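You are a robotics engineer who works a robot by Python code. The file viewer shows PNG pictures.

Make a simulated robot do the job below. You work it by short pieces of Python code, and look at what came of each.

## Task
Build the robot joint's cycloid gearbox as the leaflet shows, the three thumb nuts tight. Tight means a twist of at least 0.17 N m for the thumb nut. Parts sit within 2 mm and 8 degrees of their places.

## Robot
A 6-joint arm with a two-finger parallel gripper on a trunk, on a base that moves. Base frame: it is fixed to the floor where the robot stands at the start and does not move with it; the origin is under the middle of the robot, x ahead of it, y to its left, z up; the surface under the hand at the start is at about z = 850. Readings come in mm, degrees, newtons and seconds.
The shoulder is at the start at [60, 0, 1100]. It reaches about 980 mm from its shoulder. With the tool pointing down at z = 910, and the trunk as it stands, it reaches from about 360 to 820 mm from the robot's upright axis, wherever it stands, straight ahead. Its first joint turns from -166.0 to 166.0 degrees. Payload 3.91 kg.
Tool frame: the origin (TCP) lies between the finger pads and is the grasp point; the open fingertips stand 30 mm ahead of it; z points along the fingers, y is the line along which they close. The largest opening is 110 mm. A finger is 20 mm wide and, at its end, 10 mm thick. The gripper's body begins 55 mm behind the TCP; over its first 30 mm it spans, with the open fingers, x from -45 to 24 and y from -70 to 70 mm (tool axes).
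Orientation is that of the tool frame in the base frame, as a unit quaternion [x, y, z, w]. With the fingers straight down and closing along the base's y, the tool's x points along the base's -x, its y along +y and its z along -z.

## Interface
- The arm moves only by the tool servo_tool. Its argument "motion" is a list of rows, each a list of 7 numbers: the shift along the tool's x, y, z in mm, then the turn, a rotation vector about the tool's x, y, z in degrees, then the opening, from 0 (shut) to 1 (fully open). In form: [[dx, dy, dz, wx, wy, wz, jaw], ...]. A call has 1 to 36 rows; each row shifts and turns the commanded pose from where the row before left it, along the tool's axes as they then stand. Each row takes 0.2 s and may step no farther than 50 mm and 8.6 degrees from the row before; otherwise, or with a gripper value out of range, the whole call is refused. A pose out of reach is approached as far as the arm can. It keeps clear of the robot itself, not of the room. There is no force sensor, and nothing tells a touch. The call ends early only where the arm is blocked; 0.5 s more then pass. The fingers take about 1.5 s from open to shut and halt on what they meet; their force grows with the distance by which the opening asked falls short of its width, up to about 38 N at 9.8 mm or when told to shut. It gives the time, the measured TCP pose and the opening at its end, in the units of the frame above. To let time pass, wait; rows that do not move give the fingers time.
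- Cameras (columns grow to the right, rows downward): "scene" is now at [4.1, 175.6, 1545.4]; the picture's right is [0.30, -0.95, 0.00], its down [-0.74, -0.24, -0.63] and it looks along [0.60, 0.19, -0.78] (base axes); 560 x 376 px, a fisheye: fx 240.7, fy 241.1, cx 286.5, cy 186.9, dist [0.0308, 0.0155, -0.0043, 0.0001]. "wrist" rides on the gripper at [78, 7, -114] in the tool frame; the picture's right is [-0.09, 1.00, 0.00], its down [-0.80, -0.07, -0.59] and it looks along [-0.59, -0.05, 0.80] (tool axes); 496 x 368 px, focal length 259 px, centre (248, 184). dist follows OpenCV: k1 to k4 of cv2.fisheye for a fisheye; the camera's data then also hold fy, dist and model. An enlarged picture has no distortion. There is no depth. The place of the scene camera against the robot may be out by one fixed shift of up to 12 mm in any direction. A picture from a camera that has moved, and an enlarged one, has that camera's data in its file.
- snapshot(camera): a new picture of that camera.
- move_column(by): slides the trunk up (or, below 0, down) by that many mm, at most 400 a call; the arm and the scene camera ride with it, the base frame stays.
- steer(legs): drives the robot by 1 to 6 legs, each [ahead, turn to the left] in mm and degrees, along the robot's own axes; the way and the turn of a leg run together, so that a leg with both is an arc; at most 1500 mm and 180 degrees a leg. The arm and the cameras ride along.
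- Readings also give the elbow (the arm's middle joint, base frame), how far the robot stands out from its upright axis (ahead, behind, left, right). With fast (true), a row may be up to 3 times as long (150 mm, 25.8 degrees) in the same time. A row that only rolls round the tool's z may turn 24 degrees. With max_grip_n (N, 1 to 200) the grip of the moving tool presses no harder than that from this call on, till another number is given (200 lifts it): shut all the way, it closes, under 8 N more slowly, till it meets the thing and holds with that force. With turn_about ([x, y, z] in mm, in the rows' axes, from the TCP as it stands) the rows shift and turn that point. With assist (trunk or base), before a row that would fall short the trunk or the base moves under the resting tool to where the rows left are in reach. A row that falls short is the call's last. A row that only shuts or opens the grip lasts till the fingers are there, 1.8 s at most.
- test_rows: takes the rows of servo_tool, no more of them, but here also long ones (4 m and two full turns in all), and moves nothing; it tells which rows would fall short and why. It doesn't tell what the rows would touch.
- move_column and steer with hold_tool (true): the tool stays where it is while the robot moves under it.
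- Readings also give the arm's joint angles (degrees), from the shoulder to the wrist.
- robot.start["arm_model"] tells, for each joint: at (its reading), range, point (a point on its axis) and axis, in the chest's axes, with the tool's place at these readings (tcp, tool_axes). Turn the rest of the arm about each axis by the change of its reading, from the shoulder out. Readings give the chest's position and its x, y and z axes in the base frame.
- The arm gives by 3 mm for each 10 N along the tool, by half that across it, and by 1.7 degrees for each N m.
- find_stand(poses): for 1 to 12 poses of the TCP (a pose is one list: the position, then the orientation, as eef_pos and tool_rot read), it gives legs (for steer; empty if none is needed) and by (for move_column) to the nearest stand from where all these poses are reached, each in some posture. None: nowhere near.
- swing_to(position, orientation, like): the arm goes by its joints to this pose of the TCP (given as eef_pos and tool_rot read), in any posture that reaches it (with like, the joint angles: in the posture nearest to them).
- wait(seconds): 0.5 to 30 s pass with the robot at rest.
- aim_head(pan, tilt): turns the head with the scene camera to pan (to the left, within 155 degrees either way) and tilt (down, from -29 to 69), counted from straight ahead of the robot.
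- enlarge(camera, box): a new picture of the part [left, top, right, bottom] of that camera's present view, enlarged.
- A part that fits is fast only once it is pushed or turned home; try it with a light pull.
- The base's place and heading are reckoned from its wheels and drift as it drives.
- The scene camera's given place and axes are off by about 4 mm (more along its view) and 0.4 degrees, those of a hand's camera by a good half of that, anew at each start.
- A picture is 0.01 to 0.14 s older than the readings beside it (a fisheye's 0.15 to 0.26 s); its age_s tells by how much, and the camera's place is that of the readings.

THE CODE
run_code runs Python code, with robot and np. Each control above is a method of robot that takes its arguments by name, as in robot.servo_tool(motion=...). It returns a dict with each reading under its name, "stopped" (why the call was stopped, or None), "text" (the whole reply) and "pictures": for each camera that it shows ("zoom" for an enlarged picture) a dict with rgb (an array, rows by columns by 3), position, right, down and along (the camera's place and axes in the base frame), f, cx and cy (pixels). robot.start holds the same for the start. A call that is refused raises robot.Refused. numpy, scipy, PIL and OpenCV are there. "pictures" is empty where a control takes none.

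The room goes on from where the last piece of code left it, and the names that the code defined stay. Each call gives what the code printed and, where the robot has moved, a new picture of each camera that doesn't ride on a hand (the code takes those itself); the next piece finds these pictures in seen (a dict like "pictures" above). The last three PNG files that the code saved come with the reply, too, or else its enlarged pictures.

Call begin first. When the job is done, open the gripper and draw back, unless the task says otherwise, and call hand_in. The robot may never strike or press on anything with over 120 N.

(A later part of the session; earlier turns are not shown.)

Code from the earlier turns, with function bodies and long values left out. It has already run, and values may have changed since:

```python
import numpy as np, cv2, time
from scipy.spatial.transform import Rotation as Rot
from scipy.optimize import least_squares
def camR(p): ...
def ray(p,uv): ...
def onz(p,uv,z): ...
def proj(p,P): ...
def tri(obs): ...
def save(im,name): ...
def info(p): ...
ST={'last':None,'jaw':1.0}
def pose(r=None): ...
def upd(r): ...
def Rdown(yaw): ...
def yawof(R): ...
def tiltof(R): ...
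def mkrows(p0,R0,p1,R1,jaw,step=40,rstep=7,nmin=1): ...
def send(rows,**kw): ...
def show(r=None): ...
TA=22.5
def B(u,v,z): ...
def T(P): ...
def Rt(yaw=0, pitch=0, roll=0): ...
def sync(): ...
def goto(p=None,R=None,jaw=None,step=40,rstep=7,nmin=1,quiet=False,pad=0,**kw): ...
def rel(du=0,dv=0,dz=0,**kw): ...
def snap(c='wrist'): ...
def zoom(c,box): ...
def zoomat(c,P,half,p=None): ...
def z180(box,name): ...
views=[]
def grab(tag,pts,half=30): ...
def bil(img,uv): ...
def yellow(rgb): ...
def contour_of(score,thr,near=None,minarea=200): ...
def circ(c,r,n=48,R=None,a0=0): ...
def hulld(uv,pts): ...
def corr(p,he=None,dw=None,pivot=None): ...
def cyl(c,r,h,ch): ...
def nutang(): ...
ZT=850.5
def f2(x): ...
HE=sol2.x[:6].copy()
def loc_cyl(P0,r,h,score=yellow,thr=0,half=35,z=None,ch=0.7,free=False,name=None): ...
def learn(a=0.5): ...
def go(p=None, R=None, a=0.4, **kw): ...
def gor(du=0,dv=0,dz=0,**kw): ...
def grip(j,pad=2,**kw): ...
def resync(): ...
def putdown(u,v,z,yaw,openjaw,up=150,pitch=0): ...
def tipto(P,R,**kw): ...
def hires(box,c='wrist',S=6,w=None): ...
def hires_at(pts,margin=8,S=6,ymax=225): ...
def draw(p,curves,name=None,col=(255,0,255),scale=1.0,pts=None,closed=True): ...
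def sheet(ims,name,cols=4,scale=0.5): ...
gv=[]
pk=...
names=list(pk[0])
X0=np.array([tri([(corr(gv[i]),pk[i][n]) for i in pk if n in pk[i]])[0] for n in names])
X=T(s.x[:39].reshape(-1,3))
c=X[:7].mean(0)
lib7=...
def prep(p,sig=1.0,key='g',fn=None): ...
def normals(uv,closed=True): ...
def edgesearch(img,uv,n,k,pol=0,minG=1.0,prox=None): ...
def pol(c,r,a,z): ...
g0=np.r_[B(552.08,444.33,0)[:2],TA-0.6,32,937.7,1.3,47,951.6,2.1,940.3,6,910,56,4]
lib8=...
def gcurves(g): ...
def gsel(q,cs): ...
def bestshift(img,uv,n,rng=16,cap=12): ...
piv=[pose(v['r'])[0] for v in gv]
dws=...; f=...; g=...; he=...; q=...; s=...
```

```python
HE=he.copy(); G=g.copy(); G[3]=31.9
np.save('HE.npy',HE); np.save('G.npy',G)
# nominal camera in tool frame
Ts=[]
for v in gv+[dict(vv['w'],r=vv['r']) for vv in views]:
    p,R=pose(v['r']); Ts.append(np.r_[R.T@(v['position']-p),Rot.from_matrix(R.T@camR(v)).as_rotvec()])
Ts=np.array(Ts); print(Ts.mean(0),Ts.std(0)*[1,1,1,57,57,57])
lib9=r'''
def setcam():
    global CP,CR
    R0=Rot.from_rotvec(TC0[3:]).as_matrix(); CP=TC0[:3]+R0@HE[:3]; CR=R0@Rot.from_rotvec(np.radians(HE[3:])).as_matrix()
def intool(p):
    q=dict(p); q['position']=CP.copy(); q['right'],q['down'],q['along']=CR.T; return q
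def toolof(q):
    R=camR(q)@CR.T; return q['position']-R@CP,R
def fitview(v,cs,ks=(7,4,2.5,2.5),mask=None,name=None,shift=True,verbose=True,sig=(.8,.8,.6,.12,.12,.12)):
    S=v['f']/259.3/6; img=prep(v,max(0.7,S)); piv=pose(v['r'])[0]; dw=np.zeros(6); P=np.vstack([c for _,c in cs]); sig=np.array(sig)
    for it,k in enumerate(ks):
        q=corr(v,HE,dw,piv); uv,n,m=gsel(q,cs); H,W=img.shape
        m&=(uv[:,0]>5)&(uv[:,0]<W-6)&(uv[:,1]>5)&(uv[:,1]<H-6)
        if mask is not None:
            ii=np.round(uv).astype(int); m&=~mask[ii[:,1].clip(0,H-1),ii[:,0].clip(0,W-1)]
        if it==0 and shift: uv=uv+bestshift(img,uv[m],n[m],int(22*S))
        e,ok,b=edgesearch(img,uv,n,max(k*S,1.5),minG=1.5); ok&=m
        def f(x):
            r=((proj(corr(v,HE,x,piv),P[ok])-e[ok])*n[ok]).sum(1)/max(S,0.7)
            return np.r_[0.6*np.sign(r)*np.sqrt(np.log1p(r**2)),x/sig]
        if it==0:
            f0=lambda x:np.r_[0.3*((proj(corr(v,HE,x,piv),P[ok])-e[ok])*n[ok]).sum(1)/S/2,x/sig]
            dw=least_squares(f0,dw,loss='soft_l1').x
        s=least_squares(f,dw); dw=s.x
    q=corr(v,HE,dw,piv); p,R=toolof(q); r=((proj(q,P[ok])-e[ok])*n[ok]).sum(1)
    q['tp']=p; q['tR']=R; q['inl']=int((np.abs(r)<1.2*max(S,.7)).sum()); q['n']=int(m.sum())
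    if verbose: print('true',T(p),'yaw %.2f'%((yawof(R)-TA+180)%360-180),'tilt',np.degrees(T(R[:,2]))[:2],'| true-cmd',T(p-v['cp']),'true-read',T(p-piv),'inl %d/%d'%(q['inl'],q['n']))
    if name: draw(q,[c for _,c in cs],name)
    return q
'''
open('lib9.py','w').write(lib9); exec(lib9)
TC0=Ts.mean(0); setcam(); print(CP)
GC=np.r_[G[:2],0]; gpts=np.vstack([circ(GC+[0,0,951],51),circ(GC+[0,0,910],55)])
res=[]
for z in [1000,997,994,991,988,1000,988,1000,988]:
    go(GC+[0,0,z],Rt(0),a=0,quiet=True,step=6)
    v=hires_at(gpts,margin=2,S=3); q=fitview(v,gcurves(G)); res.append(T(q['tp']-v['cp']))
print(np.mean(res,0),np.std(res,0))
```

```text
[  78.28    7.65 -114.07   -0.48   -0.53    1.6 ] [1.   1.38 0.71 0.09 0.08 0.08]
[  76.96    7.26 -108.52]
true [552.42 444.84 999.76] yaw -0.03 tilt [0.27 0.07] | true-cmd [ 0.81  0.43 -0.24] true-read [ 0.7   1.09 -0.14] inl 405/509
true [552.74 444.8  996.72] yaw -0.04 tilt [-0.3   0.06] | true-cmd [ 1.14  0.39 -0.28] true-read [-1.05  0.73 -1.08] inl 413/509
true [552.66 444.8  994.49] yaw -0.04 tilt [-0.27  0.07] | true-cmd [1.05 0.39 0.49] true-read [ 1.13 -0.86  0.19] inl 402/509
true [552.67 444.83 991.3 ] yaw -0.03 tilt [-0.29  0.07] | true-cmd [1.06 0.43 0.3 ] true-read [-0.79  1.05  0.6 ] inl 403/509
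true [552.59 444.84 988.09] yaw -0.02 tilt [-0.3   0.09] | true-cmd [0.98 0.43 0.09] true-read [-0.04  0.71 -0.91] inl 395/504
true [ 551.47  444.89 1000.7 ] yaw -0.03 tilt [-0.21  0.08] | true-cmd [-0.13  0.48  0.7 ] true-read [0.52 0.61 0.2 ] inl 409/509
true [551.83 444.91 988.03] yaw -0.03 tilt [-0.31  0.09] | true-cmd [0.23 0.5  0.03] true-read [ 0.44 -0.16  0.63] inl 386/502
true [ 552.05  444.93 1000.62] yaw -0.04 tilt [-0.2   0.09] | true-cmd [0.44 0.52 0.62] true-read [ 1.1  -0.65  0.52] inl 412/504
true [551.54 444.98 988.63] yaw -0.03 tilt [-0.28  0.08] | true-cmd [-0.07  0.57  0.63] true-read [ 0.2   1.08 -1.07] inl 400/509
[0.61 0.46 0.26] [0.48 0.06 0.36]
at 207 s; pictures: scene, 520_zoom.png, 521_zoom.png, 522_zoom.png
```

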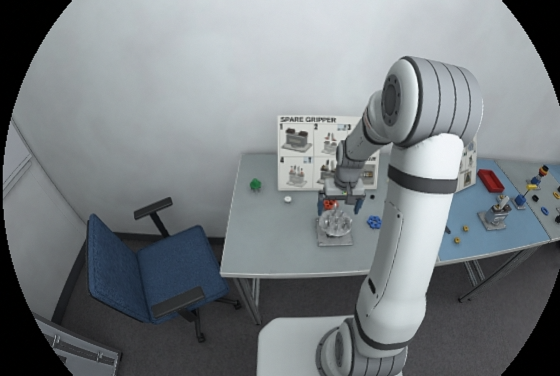

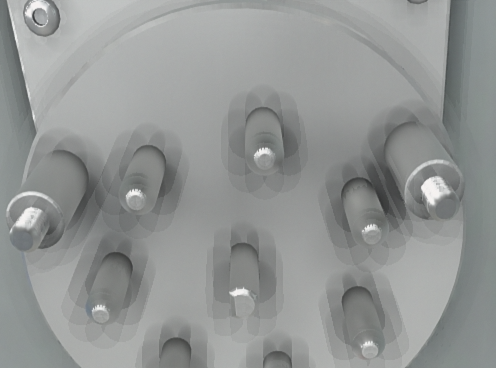

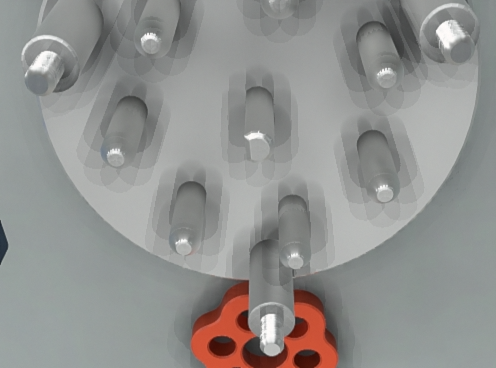

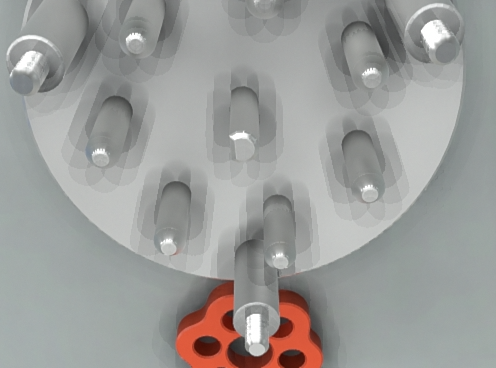

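```python
TC0[:3]=[78.2,7.35,-114.05]; setcam()
def look(S=3,cs=None,**kw):
    v=hires_at(gpts,margin=2,S=S); return fitview(v,cs or gcurves(G),**kw)
res=[]
for du,dv in [(0,0),(0,0),(0.3,0),(0.6,0.3),(0,0.6),(-0.4,-0.3),(0,0)]:
    P=GC+B(du,dv,990)
    go(P+B(-3,-3,14),Rt(0),a=0,quiet=True,step=10)
    go(P+B(0,0,9),a=0,quiet=True,step=3)
    go(P,a=0,quiet=True,step=3)
    q=look(S=2); res.append(T(q['tp']-q['cp']))
print(np.mean(res,0),np.std(res,0))
print('direct small steps')
for du,dv in [(0.5,0),(0.5,0),(0,0.5),(0,0.5),(-0.5,0),(-0.5,0),(0,-0.5),(0,-0.5)]:
    gor(du,dv,0,a=0,quiet=True); q=look(S=2)
```

```text
true [552.31 444.92 990.53] yaw -0.02 tilt [-0.29  0.08] | true-cmd [0.7  0.51 0.53] true-read [-0.86  1.56 -0.07] inl 397/504
true [551.3  445.26 990.46] yaw -0.04 tilt [-0.33  0.05] | true-cmd [-0.3   0.85  0.46] true-read [-0.58  1.37  0.36] inl 399/508
true [551.45 444.86 989.7 ] yaw -0.01 tilt [-0.27  0.1 ] | true-cmd [-0.45  0.45 -0.3 ] true-read [0.55 1.75 0.3 ] inl 407/509
true [552.24 444.99 990.14] yaw -0.03 tilt [-0.26  0.08] | true-cmd [0.04 0.28 0.14] true-read [ 0.3   0.68 -0.46] inl 408/502
true [551.75 446.26 989.59] yaw -0.06 tilt [-0.32  0.04] | true-cmd [ 0.14  1.26 -0.41] true-read [ 0.07  0.23 -0.11] inl 398/500
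true [551.83 445.38 989.83] yaw -0.01 tilt [-0.3   0.05] | true-cmd [ 0.62  1.27 -0.17] true-read [-0.73  0.9  -0.17] inl 408/509
true [551.75 445.76 989.65] yaw -0.01 tilt [-0.29  0.06] | true-cmd [ 0.15  1.35 -0.35] true-read [-0.01  0.84 -0.05] inl 405/509
[ 0.13  0.85 -0.01] [0.4  0.41 0.36]
direct small steps
true [551.76 445.76 989.29] yaw -0.01 tilt [-0.27  0.05] | true-cmd [-0.35  1.35 -0.71] true-read [-0.01  0.84 -0.11] inl 413/509
true [553.12 445.65 989.09] yaw -0.03 tilt [-0.28  0.12] | true-cmd [ 0.52  1.24 -0.91] true-read [-0.48  0.74  0.59] inl 401/509
true [552.88 445.68 989.14] yaw -0.04 tilt [-0.28  0.1 ] | true-cmd [ 0.27  0.77 -0.86] true-read [-0.5   0.79  0.64] inl 403/509
true [552.89 445.68 989.13] yaw -0.04 tilt [-0.28  0.1 ] | true-cmd [ 0.29  0.27 -0.87] true-read [-0.49  0.78  0.63] inl 400/509
true [552.84 446.04 989.13] yaw -0.03 tilt [-0.32  0.12] | true-cmd [ 0.73  0.63 -0.87] true-read [-0.57  0.83  0.63] inl 410/509
true [551.7  446.15 989.99] yaw -0.04 tilt [-0.27  0.09] | true-cmd [ 0.09  0.74 -0.01] true-read [0.68 1.47 0.39] inl 408/504
true [551.77 446.15 989.8 ] yaw -0.02 tilt [-0.28  0.09] | true-cmd [ 0.16  1.24 -0.2 ] true-read [0.43 1.48 0.4 ] inl 409/504
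true [551.88 446.11 989.7 ] yaw -0.01 tilt [-0.27  0.11] | true-cmd [ 0.28  1.7  -0.3 ] true-read [0.55 1.45 0.4 ] inl 409/504
at 230 s; pictures: scene, 576_zoom.png, 579_zoom.png, 582_zoom.png
```

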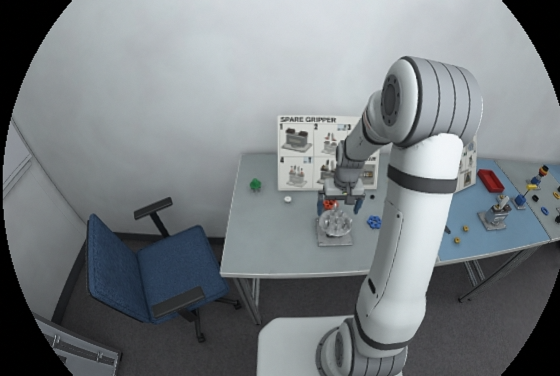

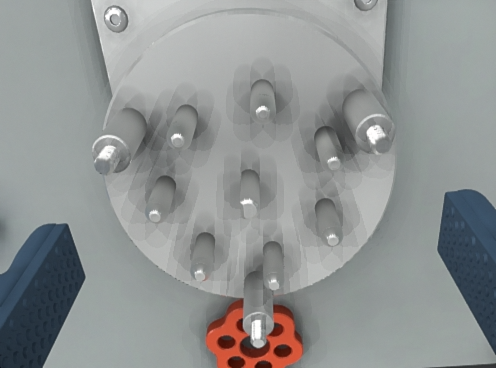

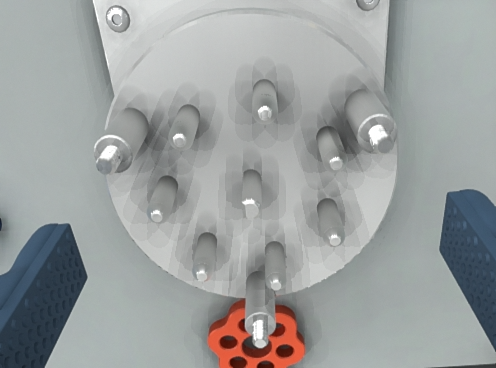

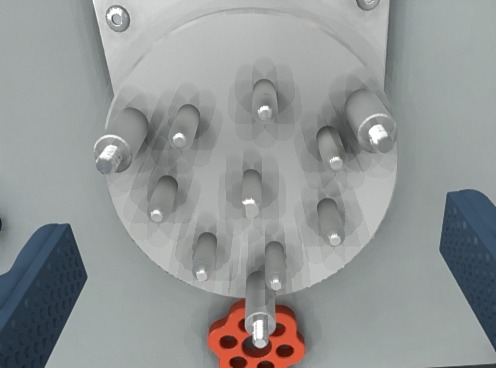

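```python
go(GC+[0,0,1060],Rt(0),a=0)
w=corr(snap()); save(w,'w.png')
SV={}
def survey(name,P,r,yaw=0,off=10,z=985,h=12):
    R=Rt(yaw); tgt=np.r_[P[:2],z]-R[:,0]*off
    go(np.r_[tgt[:2],max(z,1040)],R,a=0,quiet=True); go(tgt,R,a=0,quiet=True)
    v=hires_at(np.vstack([circ(np.r_[P[:2],ZT],r),circ(np.r_[P[:2],ZT+h],r)]),margin=6)
    SV.setdefault(name,[]).append(v); return v
v1=survey('blue',B(596,277,0),38,z=950,off=30); v2=survey('blue',B(596,277,0),38,z=950,off=-15)
v3=survey('black',B(727,254,0),20,z=950,off=0)
save(v1,'a.png'); save(v2,'b.png'); save(v3,'c.png')
```

```text
at [ 550.92  444.18 1060.9 ] err [-0.69 -0.22  0.9 ] rerr [ 0.16  0.2  -0.13] w 109.6
at 239 s; pictures: scene, a.png, b.png, c.png
```

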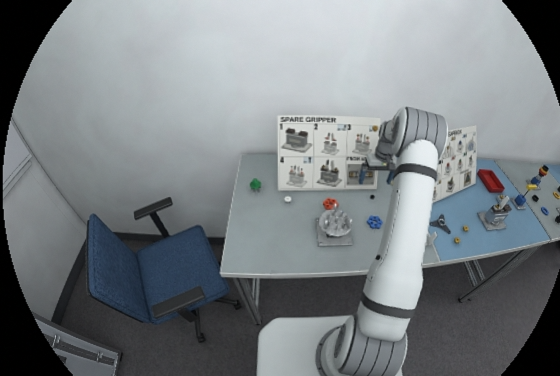

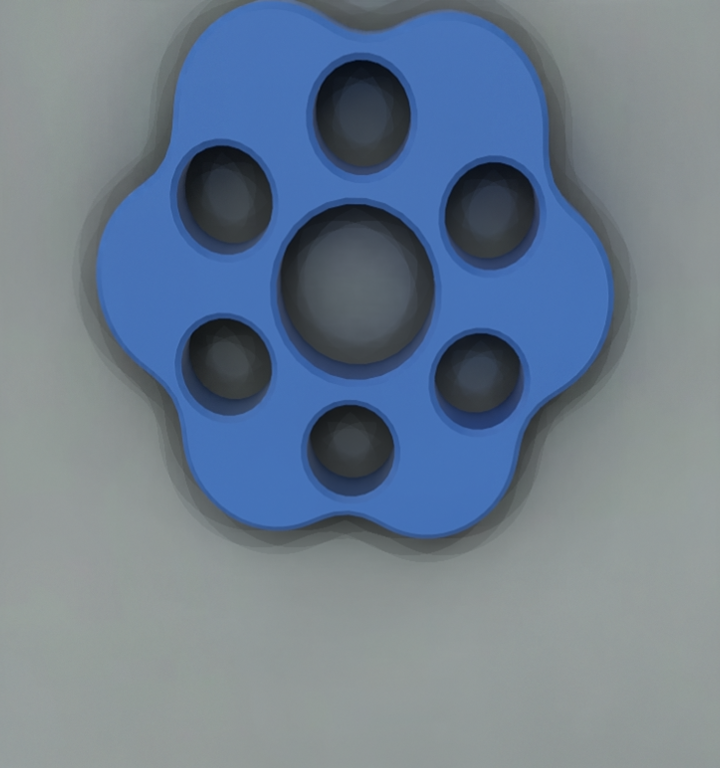

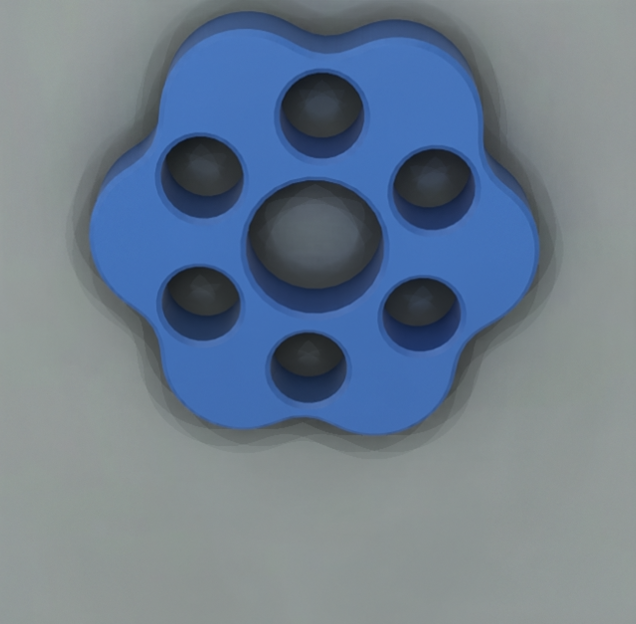

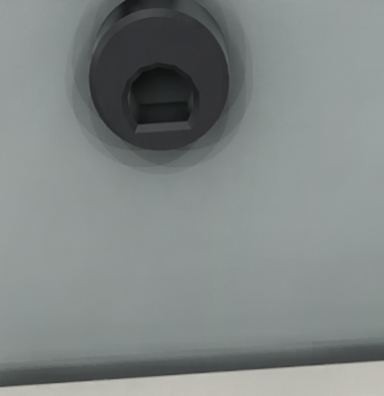

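```python
Pb=onz(corr(v3),(160,80),858); print('black',T(Pb))
Pblue=onz(corr(v2),(315,245),858); print('blue',T(Pblue))
SV['black']=[]
v3=survey('black',Pb,16,z=940,off=0); v3b=survey('black',Pb,16,z=940,off=25)
w0=corr(gv[8]); Pred=onz(w0,(544,955),858); print('red',T(Pred))
v4=survey('red',Pred,36,z=1000,off=30,yaw=0); 
go(np.r_[Pred[:2],1050],Rt(0),a=0,quiet=True); w=corr(snap()); save(w,'w.png')
sheet([v3,v3b],'a.png',2,1.5); save(v4,'b.png')
```

```text
black [710.12 251.63 858.  ]
blue [582.65 277.94 858.  ]
red [678.05 436.16 858.  ]
at 247 s; pictures: scene, w.png, a.png, b.png
```

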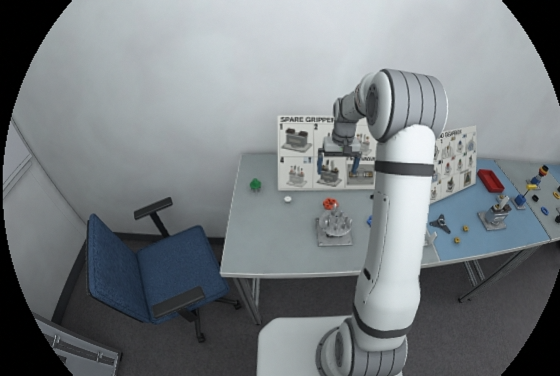

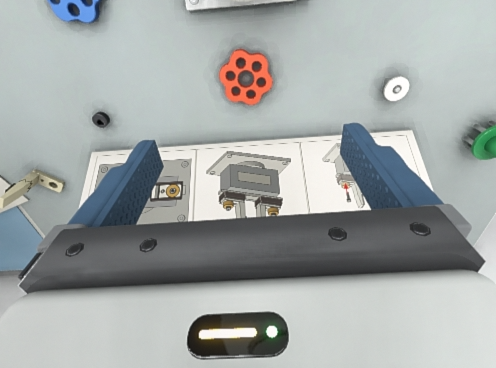

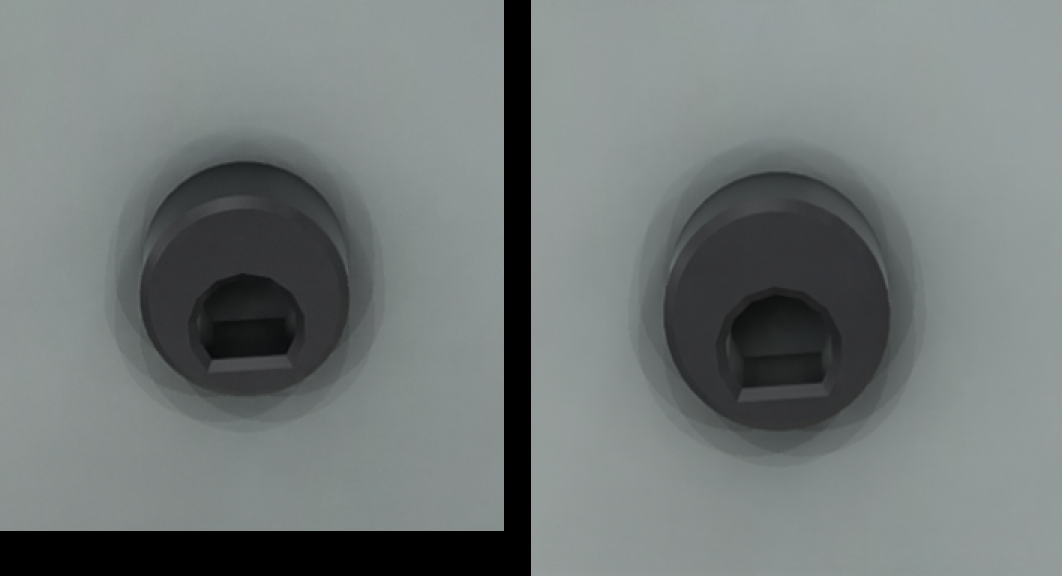

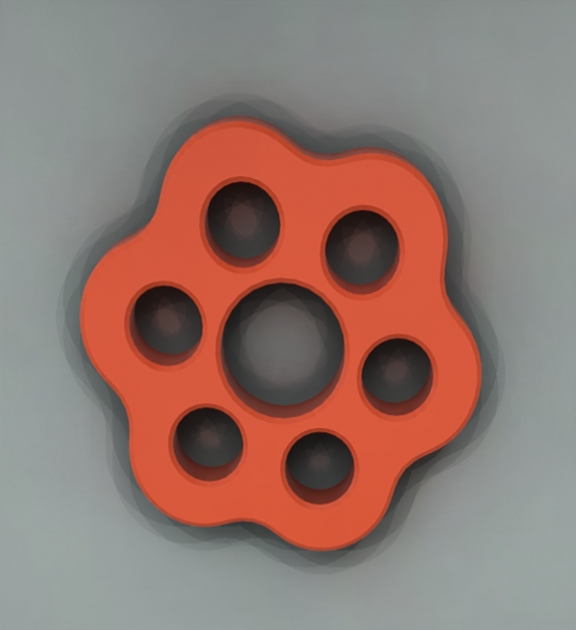

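```python
Pwash=onz(w,(397,89),856); print(T(Pwash))
v5=survey('washer',Pwash,18,z=950,off=-10); v5b=survey('washer',Pwash,18,z=950,off=25)
go(np.r_[Pwash[:2],1050],Rt(0),a=0,quiet=True)
go(B(720,730,1020),Rt(10),a=0); w=corr(snap()); save(w,'w.png')
s=snap('scene'); zs=zoomat('scene',B(780,740,870),16,s); save(zs,'b.png')
sheet([v5,v5b],'a.png',2,1.3)
```

```text
[706.05 604.91 856.  ]
at [ 718.81  730.1  1020.3 ] err [-1.19  0.1   0.3 ] rerr [ 0.24  0.09 -0.09] w 109.6
at 255 s; pictures: scene, w.png, b.png, a.png
```

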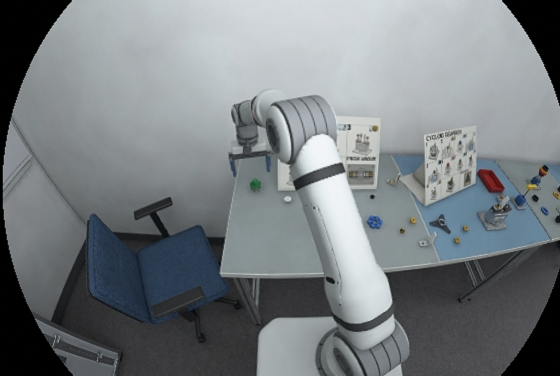

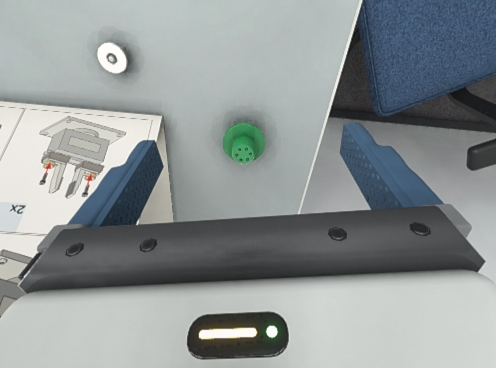

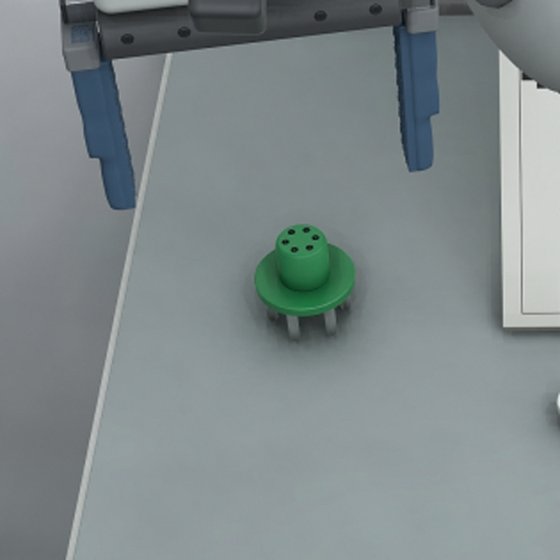

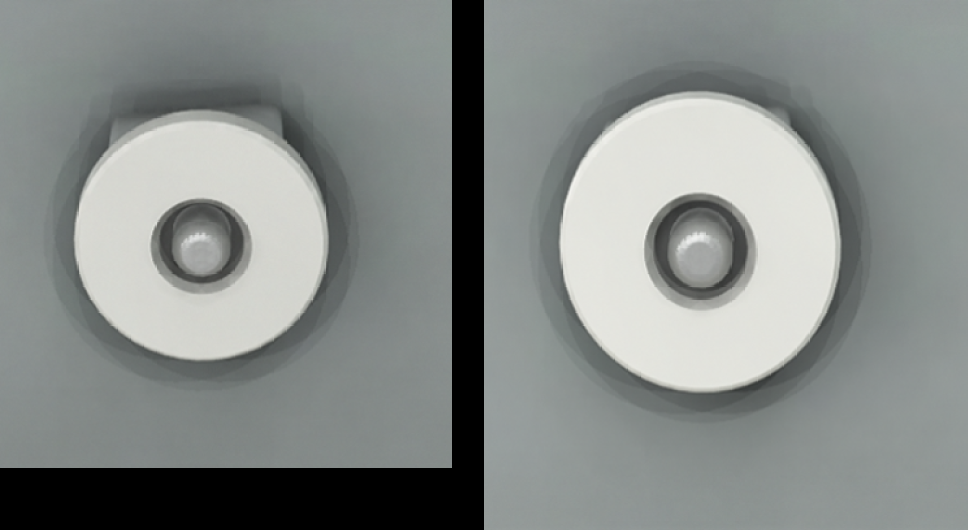

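```python
Pg,res=tri([(w,(244,154)),(zs,(301,239))]); print('green top',T(Pg),res)
vg1=hires_at(np.vstack([circ(np.r_[Pg[:2],ZT],25),circ(np.r_[Pg[:2],905],25)]))
go(np.r_[Pg[:2],990]+B(-15,0,0),Rt(10),jaw=0.7,a=0)
vg2=hires_at(np.vstack([circ(np.r_[Pg[:2],ZT],25),circ(np.r_[Pg[:2],905],25)]))
SV['green']=[vg1,vg2]
sheet([vg1,vg2],'c.png',2,1.2)
lib10=r'''
def cyclo(e,rp,n=120,R=32):
    t=np.linspace(0,2*np.pi,n,endpoint=False)
    P=np.c_[R*np.cos(t)-e*np.cos(7*t),R*np.sin(t)-e*np.sin(7*t)]
    D=np.c_[-R*np.sin(t)+7*e*np.sin(7*t),R*np.cos(t)-7*e*np.cos(7*t)]; D/=np.linalg.norm(D,axis=1,keepdims=True)
    return np.c_[P-rp*np.c_[D[:,1],-D[:,0]],np.zeros(n)]   # valley on +x
def Rz(a): return Rot.from_euler('z',a,degrees=True).as_matrix()
def fitcurves(qs,fn,x0,ks=(8,5,3,2.5),prior=None,color=True,minG=2.0,masks=None,verbose=True,sigma=1.0):
    # fn(x,q)-> list of (points Nx3, select mask or None, polarity)
    x=np.array(x0,float)
    for it,k in enumerate(ks):
        E=[]
        for j,q in enumerate(qs):
            img=prep(q,sigma,'c',lambda f:f) if color else prep(q,sigma)
            cs=fn(x,q); uvs=[proj(q,c[0]) for c in cs]
            n=np.vstack([normals(u,closed=(len(c)<3 or c[2])) for u,c in zip(uvs,cs)]); uv=np.vstack(uvs)
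            m=np.concatenate([np.ones(len(c[0]),bool) if c[1] is None else c[1] for c in cs])
            e,ok,b=edgesearch(img,uv,n,k,minG=minG); ok&=m
            if masks is not None and masks[j] is not None:
                H,W=masks[j].shape; ii=np.round(uv).astype(int); ok&=~masks[j][ii[:,1].clip(0,H-1),ii[:,0].clip(0,W-1)]
            E.append((e[ok],n[ok],ok))
        sc=max(1.0,k/3)
        def raw(x): return np.concatenate([((proj(q,np.vstack([c[0] for c in fn(x,q)])[ok])-e)*n).sum(1) for q,(e,n,ok) in zip(qs,E)])
        def f(x):
            r=raw(x)/sc; r=0.6*np.sign(r)*np.sqrt(np.log1p(r**2)+1e-12)
            return r if prior is None else np.r_[r,prior(x)]
        if it==0: x=least_squares(lambda x:np.r_[0.3*raw(x)/sc,[] if prior is None else prior(x)],x,loss='soft_l1',x_scale='jac').x
        s=least_squares(f,x,x_scale='jac',max_nfev=30); x=s.x
    r=raw(x)
    if verbose: print('fit inl %d/%d'%((np.abs(r)<1.2).sum(),len(r)),'sd',np.sqrt(np.diag(np.linalg.pinv(s.jac.T@s.jac))))
    return x,E
def facing(q,P,c,thr=0.0,sign=1):
    o=P-c; d=q['position']-c; return sign*(o@d)/np.linalg.norm(o,axis=1)/np.linalg.norm(d)>thr
def drawfit(q,fn,x,name=None,scale=1.0,E=None):
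    im=np.ascontiguousarray(q['rgb']).copy()
    if scale!=1: im=cv2.resize(im,None,fx=scale,fy=scale,interpolation=cv2.INTER_CUBIC)
    for c in fn(x,q):
        uv=(proj(q,c[0])+0.5)*scale-0.5; m=np.ones(len(uv),bool) if c[1] is None else c[1]
        for p_ in uv[m]: cv2.circle(im,(int(round(p_[0]*16)),int(round(p_[1]*16))),14,(255,0,255) if len(c)<4 else c[3],-1,cv2.LINE_AA,4)
    if name: save(im,name)
    return im
'''
open('lib10.py','w').write(lib10); exec(lib10)
def discfn(holeph):
    def fn(x,q):
        cx,cy,a,ztop,e,rp,Rh,rh,rc=x[:9]; R=Rz(a); c=np.array([cx,cy,ztop]); out=[(cyclo(e,rp)@R.T+c,None)]
        for k in range(6): out.append((circ(pol(c,Rh,a+holeph+60*k,ztop),rh,24),None))
        out.append((circ(c,rc,40),None)); return out
    return fn
q=corr(SV['blue'][0]); cB=onz(q,(356,290),858.5)
x0=np.r_[cB[:2],TA+0,858.5,2.5,4.8,17.5,6.2,10]
drawfit(q,discfn(0),x0,'a.png');
```

```text
green top [777.29 730.11 895.73] [2.68 2.68]
at [761.03 730.36 990.6 ] err [-1.26  0.25  0.6 ] rerr [ 0.14  0.22 -0.09] w 90.5
at 256 s; pictures: scene, c.png, a.png
```

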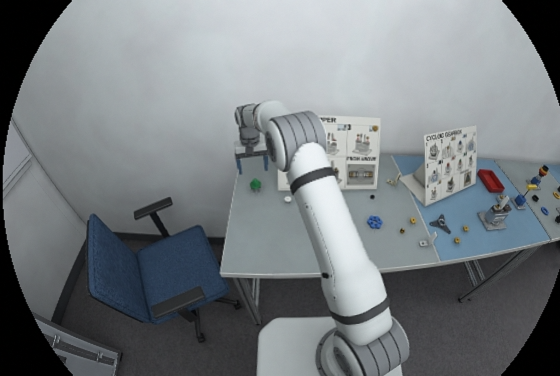

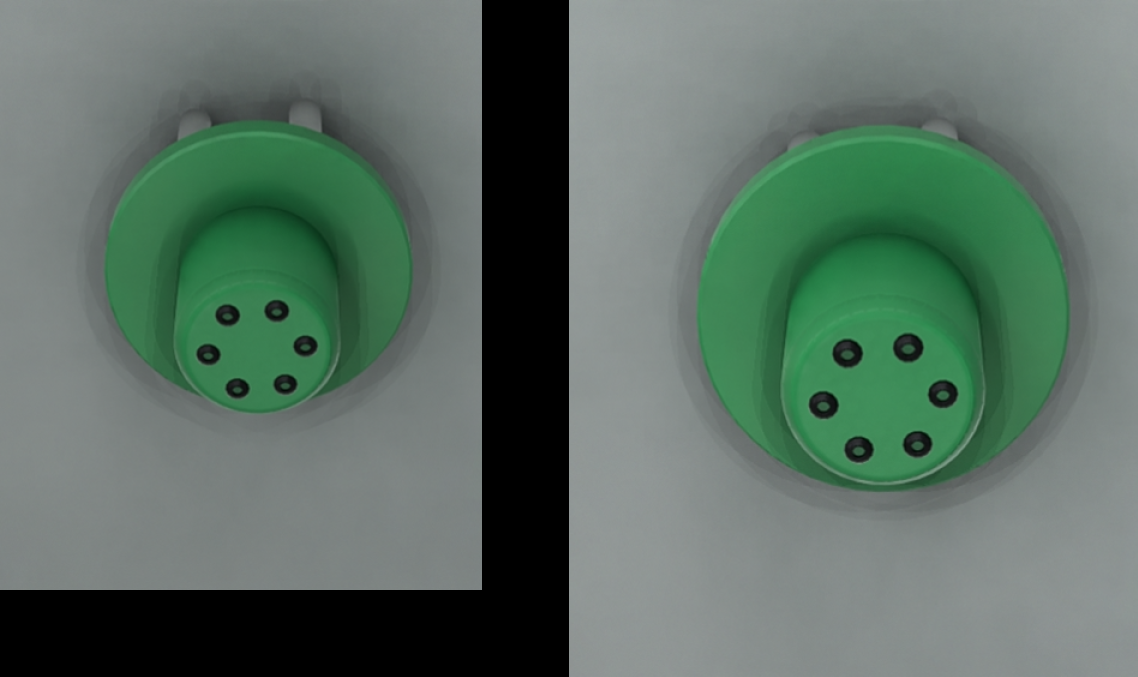

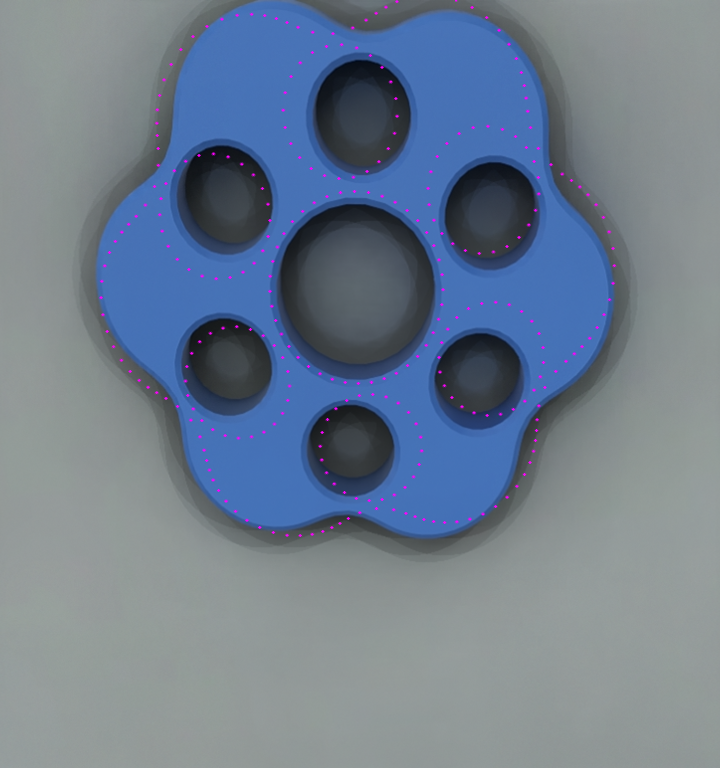

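```python
lib11=r'''
def n2d(P):
    t=np.roll(P,-1,0)-np.roll(P,1,0); n=np.c_[t[:,1],-t[:,0],0*t[:,0]]; return n/np.linalg.norm(n,axis=1,keepdims=True)
def prism(q,P,zb,zt,hole=False,R=None,c=None,side=0.25):
    # P: ccw profile in part frame (z ignored); silhouette edges: top where wall faces away, bottom where it faces the camera
    R=np.eye(3) if R is None else R; c=np.zeros(3) if c is None else c
    n=n2d(P)*(-1 if hole else 1); cam=R.T@(q['position']-c); d=cam-P; d[:,2]=0; d/=np.linalg.norm(d,axis=1,keepdims=True)
    s=(n*d).sum(1); Pt=P.copy(); Pt[:,2]=zt; Pb=P.copy(); Pb[:,2]=zb
    return [(Pt@R.T+c,s<-side*0.5),(Pb@R.T+c,s>side*(2.2 if hole else 1))]
def disc_model(q,c,R,h,e,rp,Rh,rh,rc,holeph,ch=0.6):
    out=prism(q,cyclo(e,rp),ch,h-ch,R=R,c=c)
    for k in range(6): out+=prism(q,circ(pol((0,0),Rh,holeph+60*k,0),rh,24),ch,h-ch,True,R,c)
    return out+prism(q,circ((0,0,0),rc,40),ch,h-ch,True,R,c)
def chroma(p,kind):
    f=p['rgb'].astype(np.float32); s=f.sum(2)+30
    return 300*{'blue':f[...,2]-f[...,0],'red':f[...,0]-f[...,1],'green':f[...,1]-f[...,0],'brass':f[...,0]-f[...,2]}[kind]/s
def withimg(q,im):
    q=dict(q); q['g']=cv2.GaussianBlur(im.astype(np.float32),(0,0),1.0); return q
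def disc_init(q,kind,z,holeph):
    m=(cv2.GaussianBlur(chroma(q,kind),(0,0),1.5)>45).astype(np.uint8)
    cs,hi=cv2.findContours(m,cv2.RETR_CCOMP,cv2.CHAIN_APPROX_NONE)
    H=[c[:,0] for c,h in zip(cs,hi[0]) if h[3]>=0 and cv2.contourArea(c)>400]
    P=np.array([onz(q,c.astype(float).mean(0),z) for c in H]); c=P[np.argmax([len(h) for h in H])]
    d=P-c; k=np.abs(np.linalg.norm(d,axis=1)-18)<3
    a=np.degrees(np.angle(np.exp(6j*np.arctan2(d[k,1],d[k,0])).sum()))/6
    return c,a-holeph
'''
open('lib11.py','w').write(lib11); exec(lib11)
DF={}
for kind,hp in [('blue',0),('red',30)]:
    for j,v in enumerate(SV[kind]):
        q=withimg(corr(v),chroma(v,kind)); c,a=disc_init(q,kind,855,hp)
        fn=lambda x,q:disc_model(q,np.r_[x[:2],ZT],Rz(x[2]),x[3],x[4],x[5],x[6],x[7],x[8],hp)
        x,E=fitcurves([q],fn,np.r_[c[:2],a,8,2.5,4.8,17.7,5.4,9.2],color=False,ks=(10,6,3,2.5))
        print(kind,T(np.r_[x[:2],0]),x[2]-TA,x[3:]); DF[kind,j]=x
        drawfit(q,fn,x,f'{kind}{j}.png')
```

```text
fit inl 238/242 sd [0.03 0.02 0.07 0.32 0.03 0.05 0.03 0.02 0.04]
blue [582.01 277.57   0.  ] -7.980152857570525 [ 8.92  2.43  4.55 17.31  5.19  9.03]
fit inl 246/247 sd [0.06 0.03 0.08 0.26 0.04 0.06 0.03 0.04 0.05]
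blue [582.66 277.88   0.  ] -7.992812170530232 [ 9.07  2.42  4.5  17.32  5.16  9.01]
fit inl 248/248 sd [0.05 0.03 0.09 0.42 0.04 0.06 0.04 0.03 0.05]
red [680.18 434.91   0.  ] -76.46222251674342 [ 8.51  2.41  4.46 17.33  5.12  8.97]
at 256 s; pictures: blue0.png, blue1.png, red0.png
```

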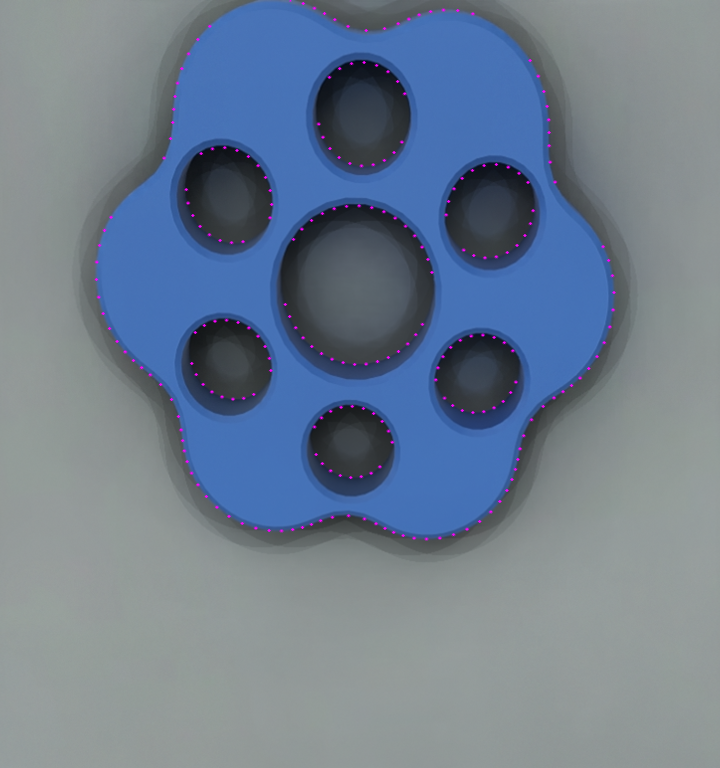

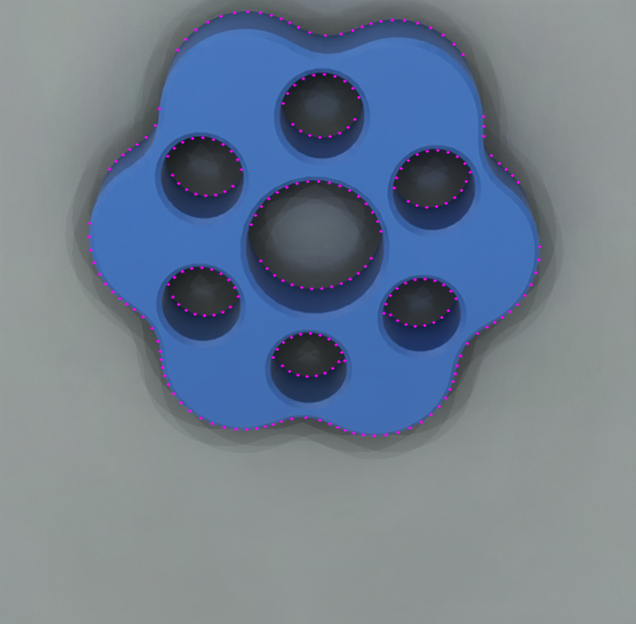

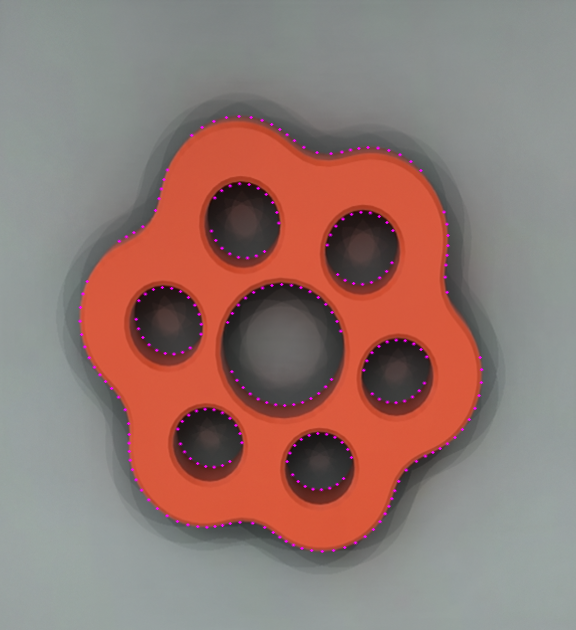

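```python
go(B(700,720,1060),Rt(10),a=0,jaw=0.33); go(B(560,200,1060),Rt(0),a=0); go(B(545,176,960),Rt(0),a=0)
Pc,zz=loc_cyl(B(543,176,855),9,9.6)
go(Pc+[0,0,60],a=0)
vc=hires_at(np.vstack([circ(Pc,11),circ(Pc+[0,0,10],11)]))
lib12=r'''
def dprof(r,fl,n=24,m=8):
    # D profile, flat on +x at distance fl; returns arc points, flat points (ccw)
    a0=np.arccos(fl/r); a=np.linspace(a0+0.15,2*np.pi-a0-0.15,n); arc=np.c_[r*np.cos(a),r*np.sin(a),0*a]
    y=np.linspace(-1,1,m)*r*np.sin(a0)*0.8; return arc,np.c_[fl+0*y,y,0*y]
def cam_model(q,c,R,sgn,h=9.7,r=9.0,e=2.5,rh=4.2,fl=2.7,ch=0.7,cho=0.7):
    # origin: shaft axis at the cam's underside; +x = flat normal; cam centre at sgn*e on x
    o=np.array([sgn*e,0,0]); out=prism(q,circ(o,r,48),cho,h-cho,R=R,c=c)
    out.append((circ(o+[0,0,h],r-cho,48)@R.T+c,None))
    for rr,ff,z in [(rh+ch,fl+ch,h),(rh,fl,h-ch)]:
        for P in dprof(rr,ff,m=14): out.append(((P+[0,0,z])@R.T+c,None,False))
    return out
'''
open('lib12.py','w').write(lib12); exec(lib12)
q=corr(vc); save(cv2.resize(vc['rgb'],None,fx=2,fy=2,interpolation=cv2.INTER_CUBIC),'a.png'); print(vc['rgb'].shape)
```

```text
at [ 699.18  720.59 1060.9 ] err [-0.82  0.59  0.9 ] rerr [ 0.33 -0.15  0.02] w 58.4
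at [ 560.46  200.16 1058.6 ] err [ 0.46  0.16 -1.4 ] rerr [-0.05  0.36  0.23] w 35.9
at [547.21 176.53 958.8 ] err [ 2.21  0.53 -1.2 ] rerr [ 0.11 -0.02  0.23] w 35.9
loc [532.88 175.3  850.5 ] [] rms 1.45
at [534.32 176.24 910.6 ] err [1.44 0.94 0.1 ] rerr [0.   0.   0.23] w 35.9
(318, 300, 3)
at 264 s; pictures: scene, a.png
```

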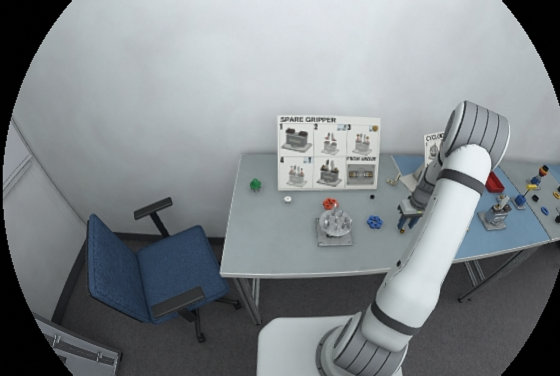

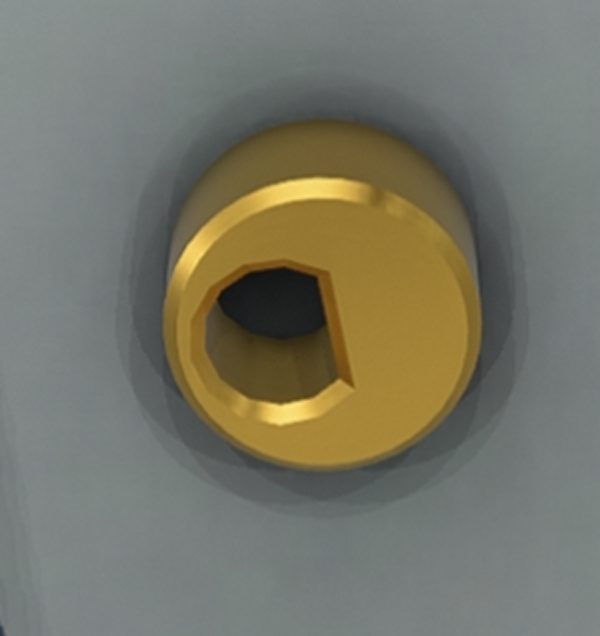

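```python
a1,a2=onz(q,[(330/2,272/2),(354/2,388/2)],ZT+9.7); d=a2-a1; a0=np.degrees(np.arctan2(d[1],d[0]))+90; print(a0-TA,np.linalg.norm(d))
cc=onz(q,(323/2,333/2),ZT+9.7); c0=cc-2.5*Rz(a0)[:,0]
fn=lambda x,q:cam_model(q,np.r_[x[:2],ZT],Rz(x[2]),1,*x[3:])
x0=np.r_[c0[:2],a0,9.7,9,2.5,4.2,2.7,0.7,0.7]
xc,E=fitcurves([q],fn,x0,ks=(4,3,2.5,2),minG=1.5); print(T(np.r_[xc[:2],0]),xc[2]-TA,xc[3:])
drawfit(q,fn,xc,'a.png',2.5)
gq=[corr(gv[i],HE,dws[i],piv[i]) for i in range(9)]
def shaft_model(q,x):
    a,zt,r,fl,rt,flt,zc=x; R=Rz(a); c=np.r_[G[:2],0]; out=[]
    for P in dprof(rt,flt,m=10): out.append(((P+[0,0,zt])@R.T+c,None,False))
    for z in (zc,G[11]):
        arc,fp=dprof(r,fl,m=10)
        for P,n in ((arc,arc/r),(fp,np.tile([1.,0,0],(10,1)))):
            W=(P+[0,0,z])@R.T+c; d=q['position']-W; d[:,2]=0; d/=np.linalg.norm(d,axis=1,keepdims=True)
            out.append((W,None if z==zc else ((n@R.T)*d).sum(1)>0.3,False))
    return out
X,res=tri([(gq[0],(546,601)),(gq[2],(514,589)),(gq[5],(534,569)),(gq[3],(487,570))]); print(T(X),res)
xs,E=fitcurves(gq,lambda x,q:shaft_model(q,x),[G[2]-90,X[2],4,2.6,3,1.7,X[2]-1.5],ks=(4,3,2.5,2),color=False,minG=1.5); print(xs[0]-TA,xs[1:])
ims=[]
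for q_ in gq[:8]:
    uv=proj(q_,np.r_[G[:2],925]).astype(int); im=drawfit(q_,lambda x,q:shaft_model(q,x),xs,scale=2.5); u,v=(uv*2.5).astype(int); ims.append(im[v-230:v+230,u-130:u+130])
sheet(ims,'b.png',4,1)
```

```text
96.05606700865789 7.138221022511271
fit inl 153/158 sd [0.1  0.06 0.93 0.22 0.08 0.06 0.04 0.07 0.04 0.08]
[532.   174.33   0.  ] 96.41307475487093 [9.87 8.81 2.46 4.14 2.78 0.81 0.75]
[551.5  444.51 937.16] [0.4  0.35 0.09 0.2 ]
fit inl 526/633 sd [0.76 0.06 0.02 0.02 0.02 0.03 0.06]
-90.75305127416802 [937.4    3.94   2.62   2.76   1.53 935.91]
at 264 s; pictures: a.png, b.png
```

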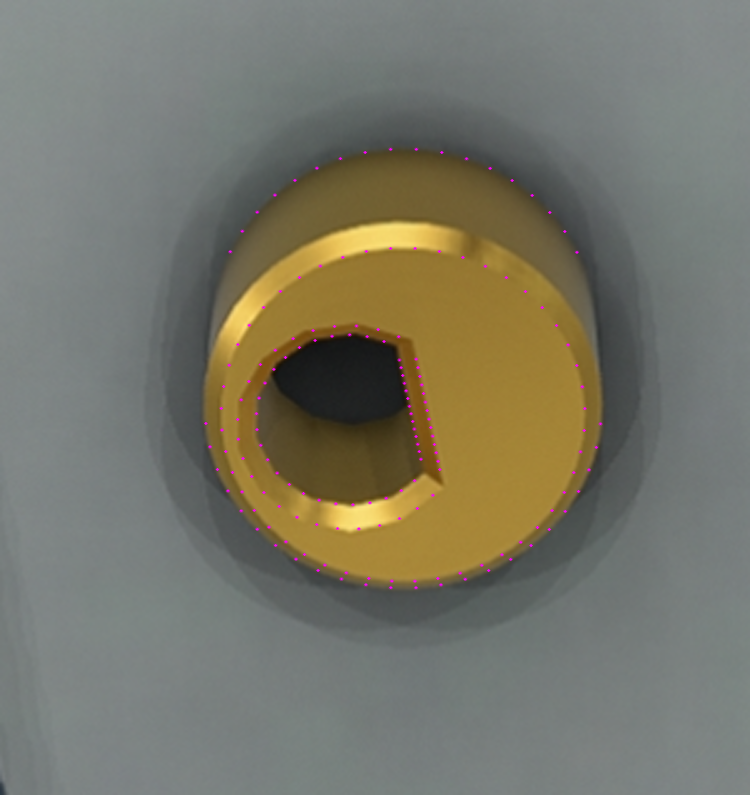

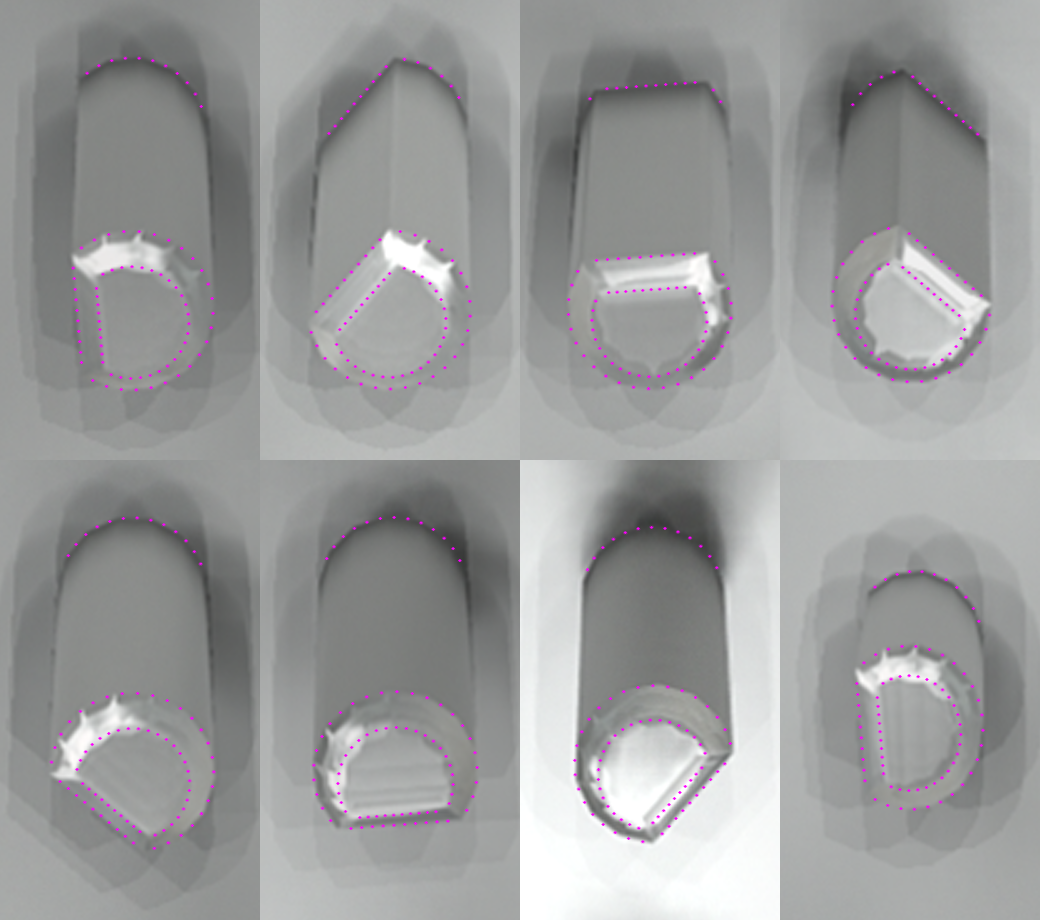

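```python
vf=hires([160,120,340,225]); qf=intool(vf); save(vf,'a.png')
wd=ST['last']['width']/2
cs=[]
for sy in (1,-1):
    cs+= [np.array([[10,sy*wd,30],[10,sy*(wd+10),30],[10,sy*(wd+10),0],[10,sy*wd,0]]),np.array([[10,sy*wd,30],[-10,sy*wd,30],[-10,sy*wd,0],[10,sy*wd,0]])]
draw(qf,cs,'b.png');
```

```text
at 264 s; pictures: a.png, b.png
```

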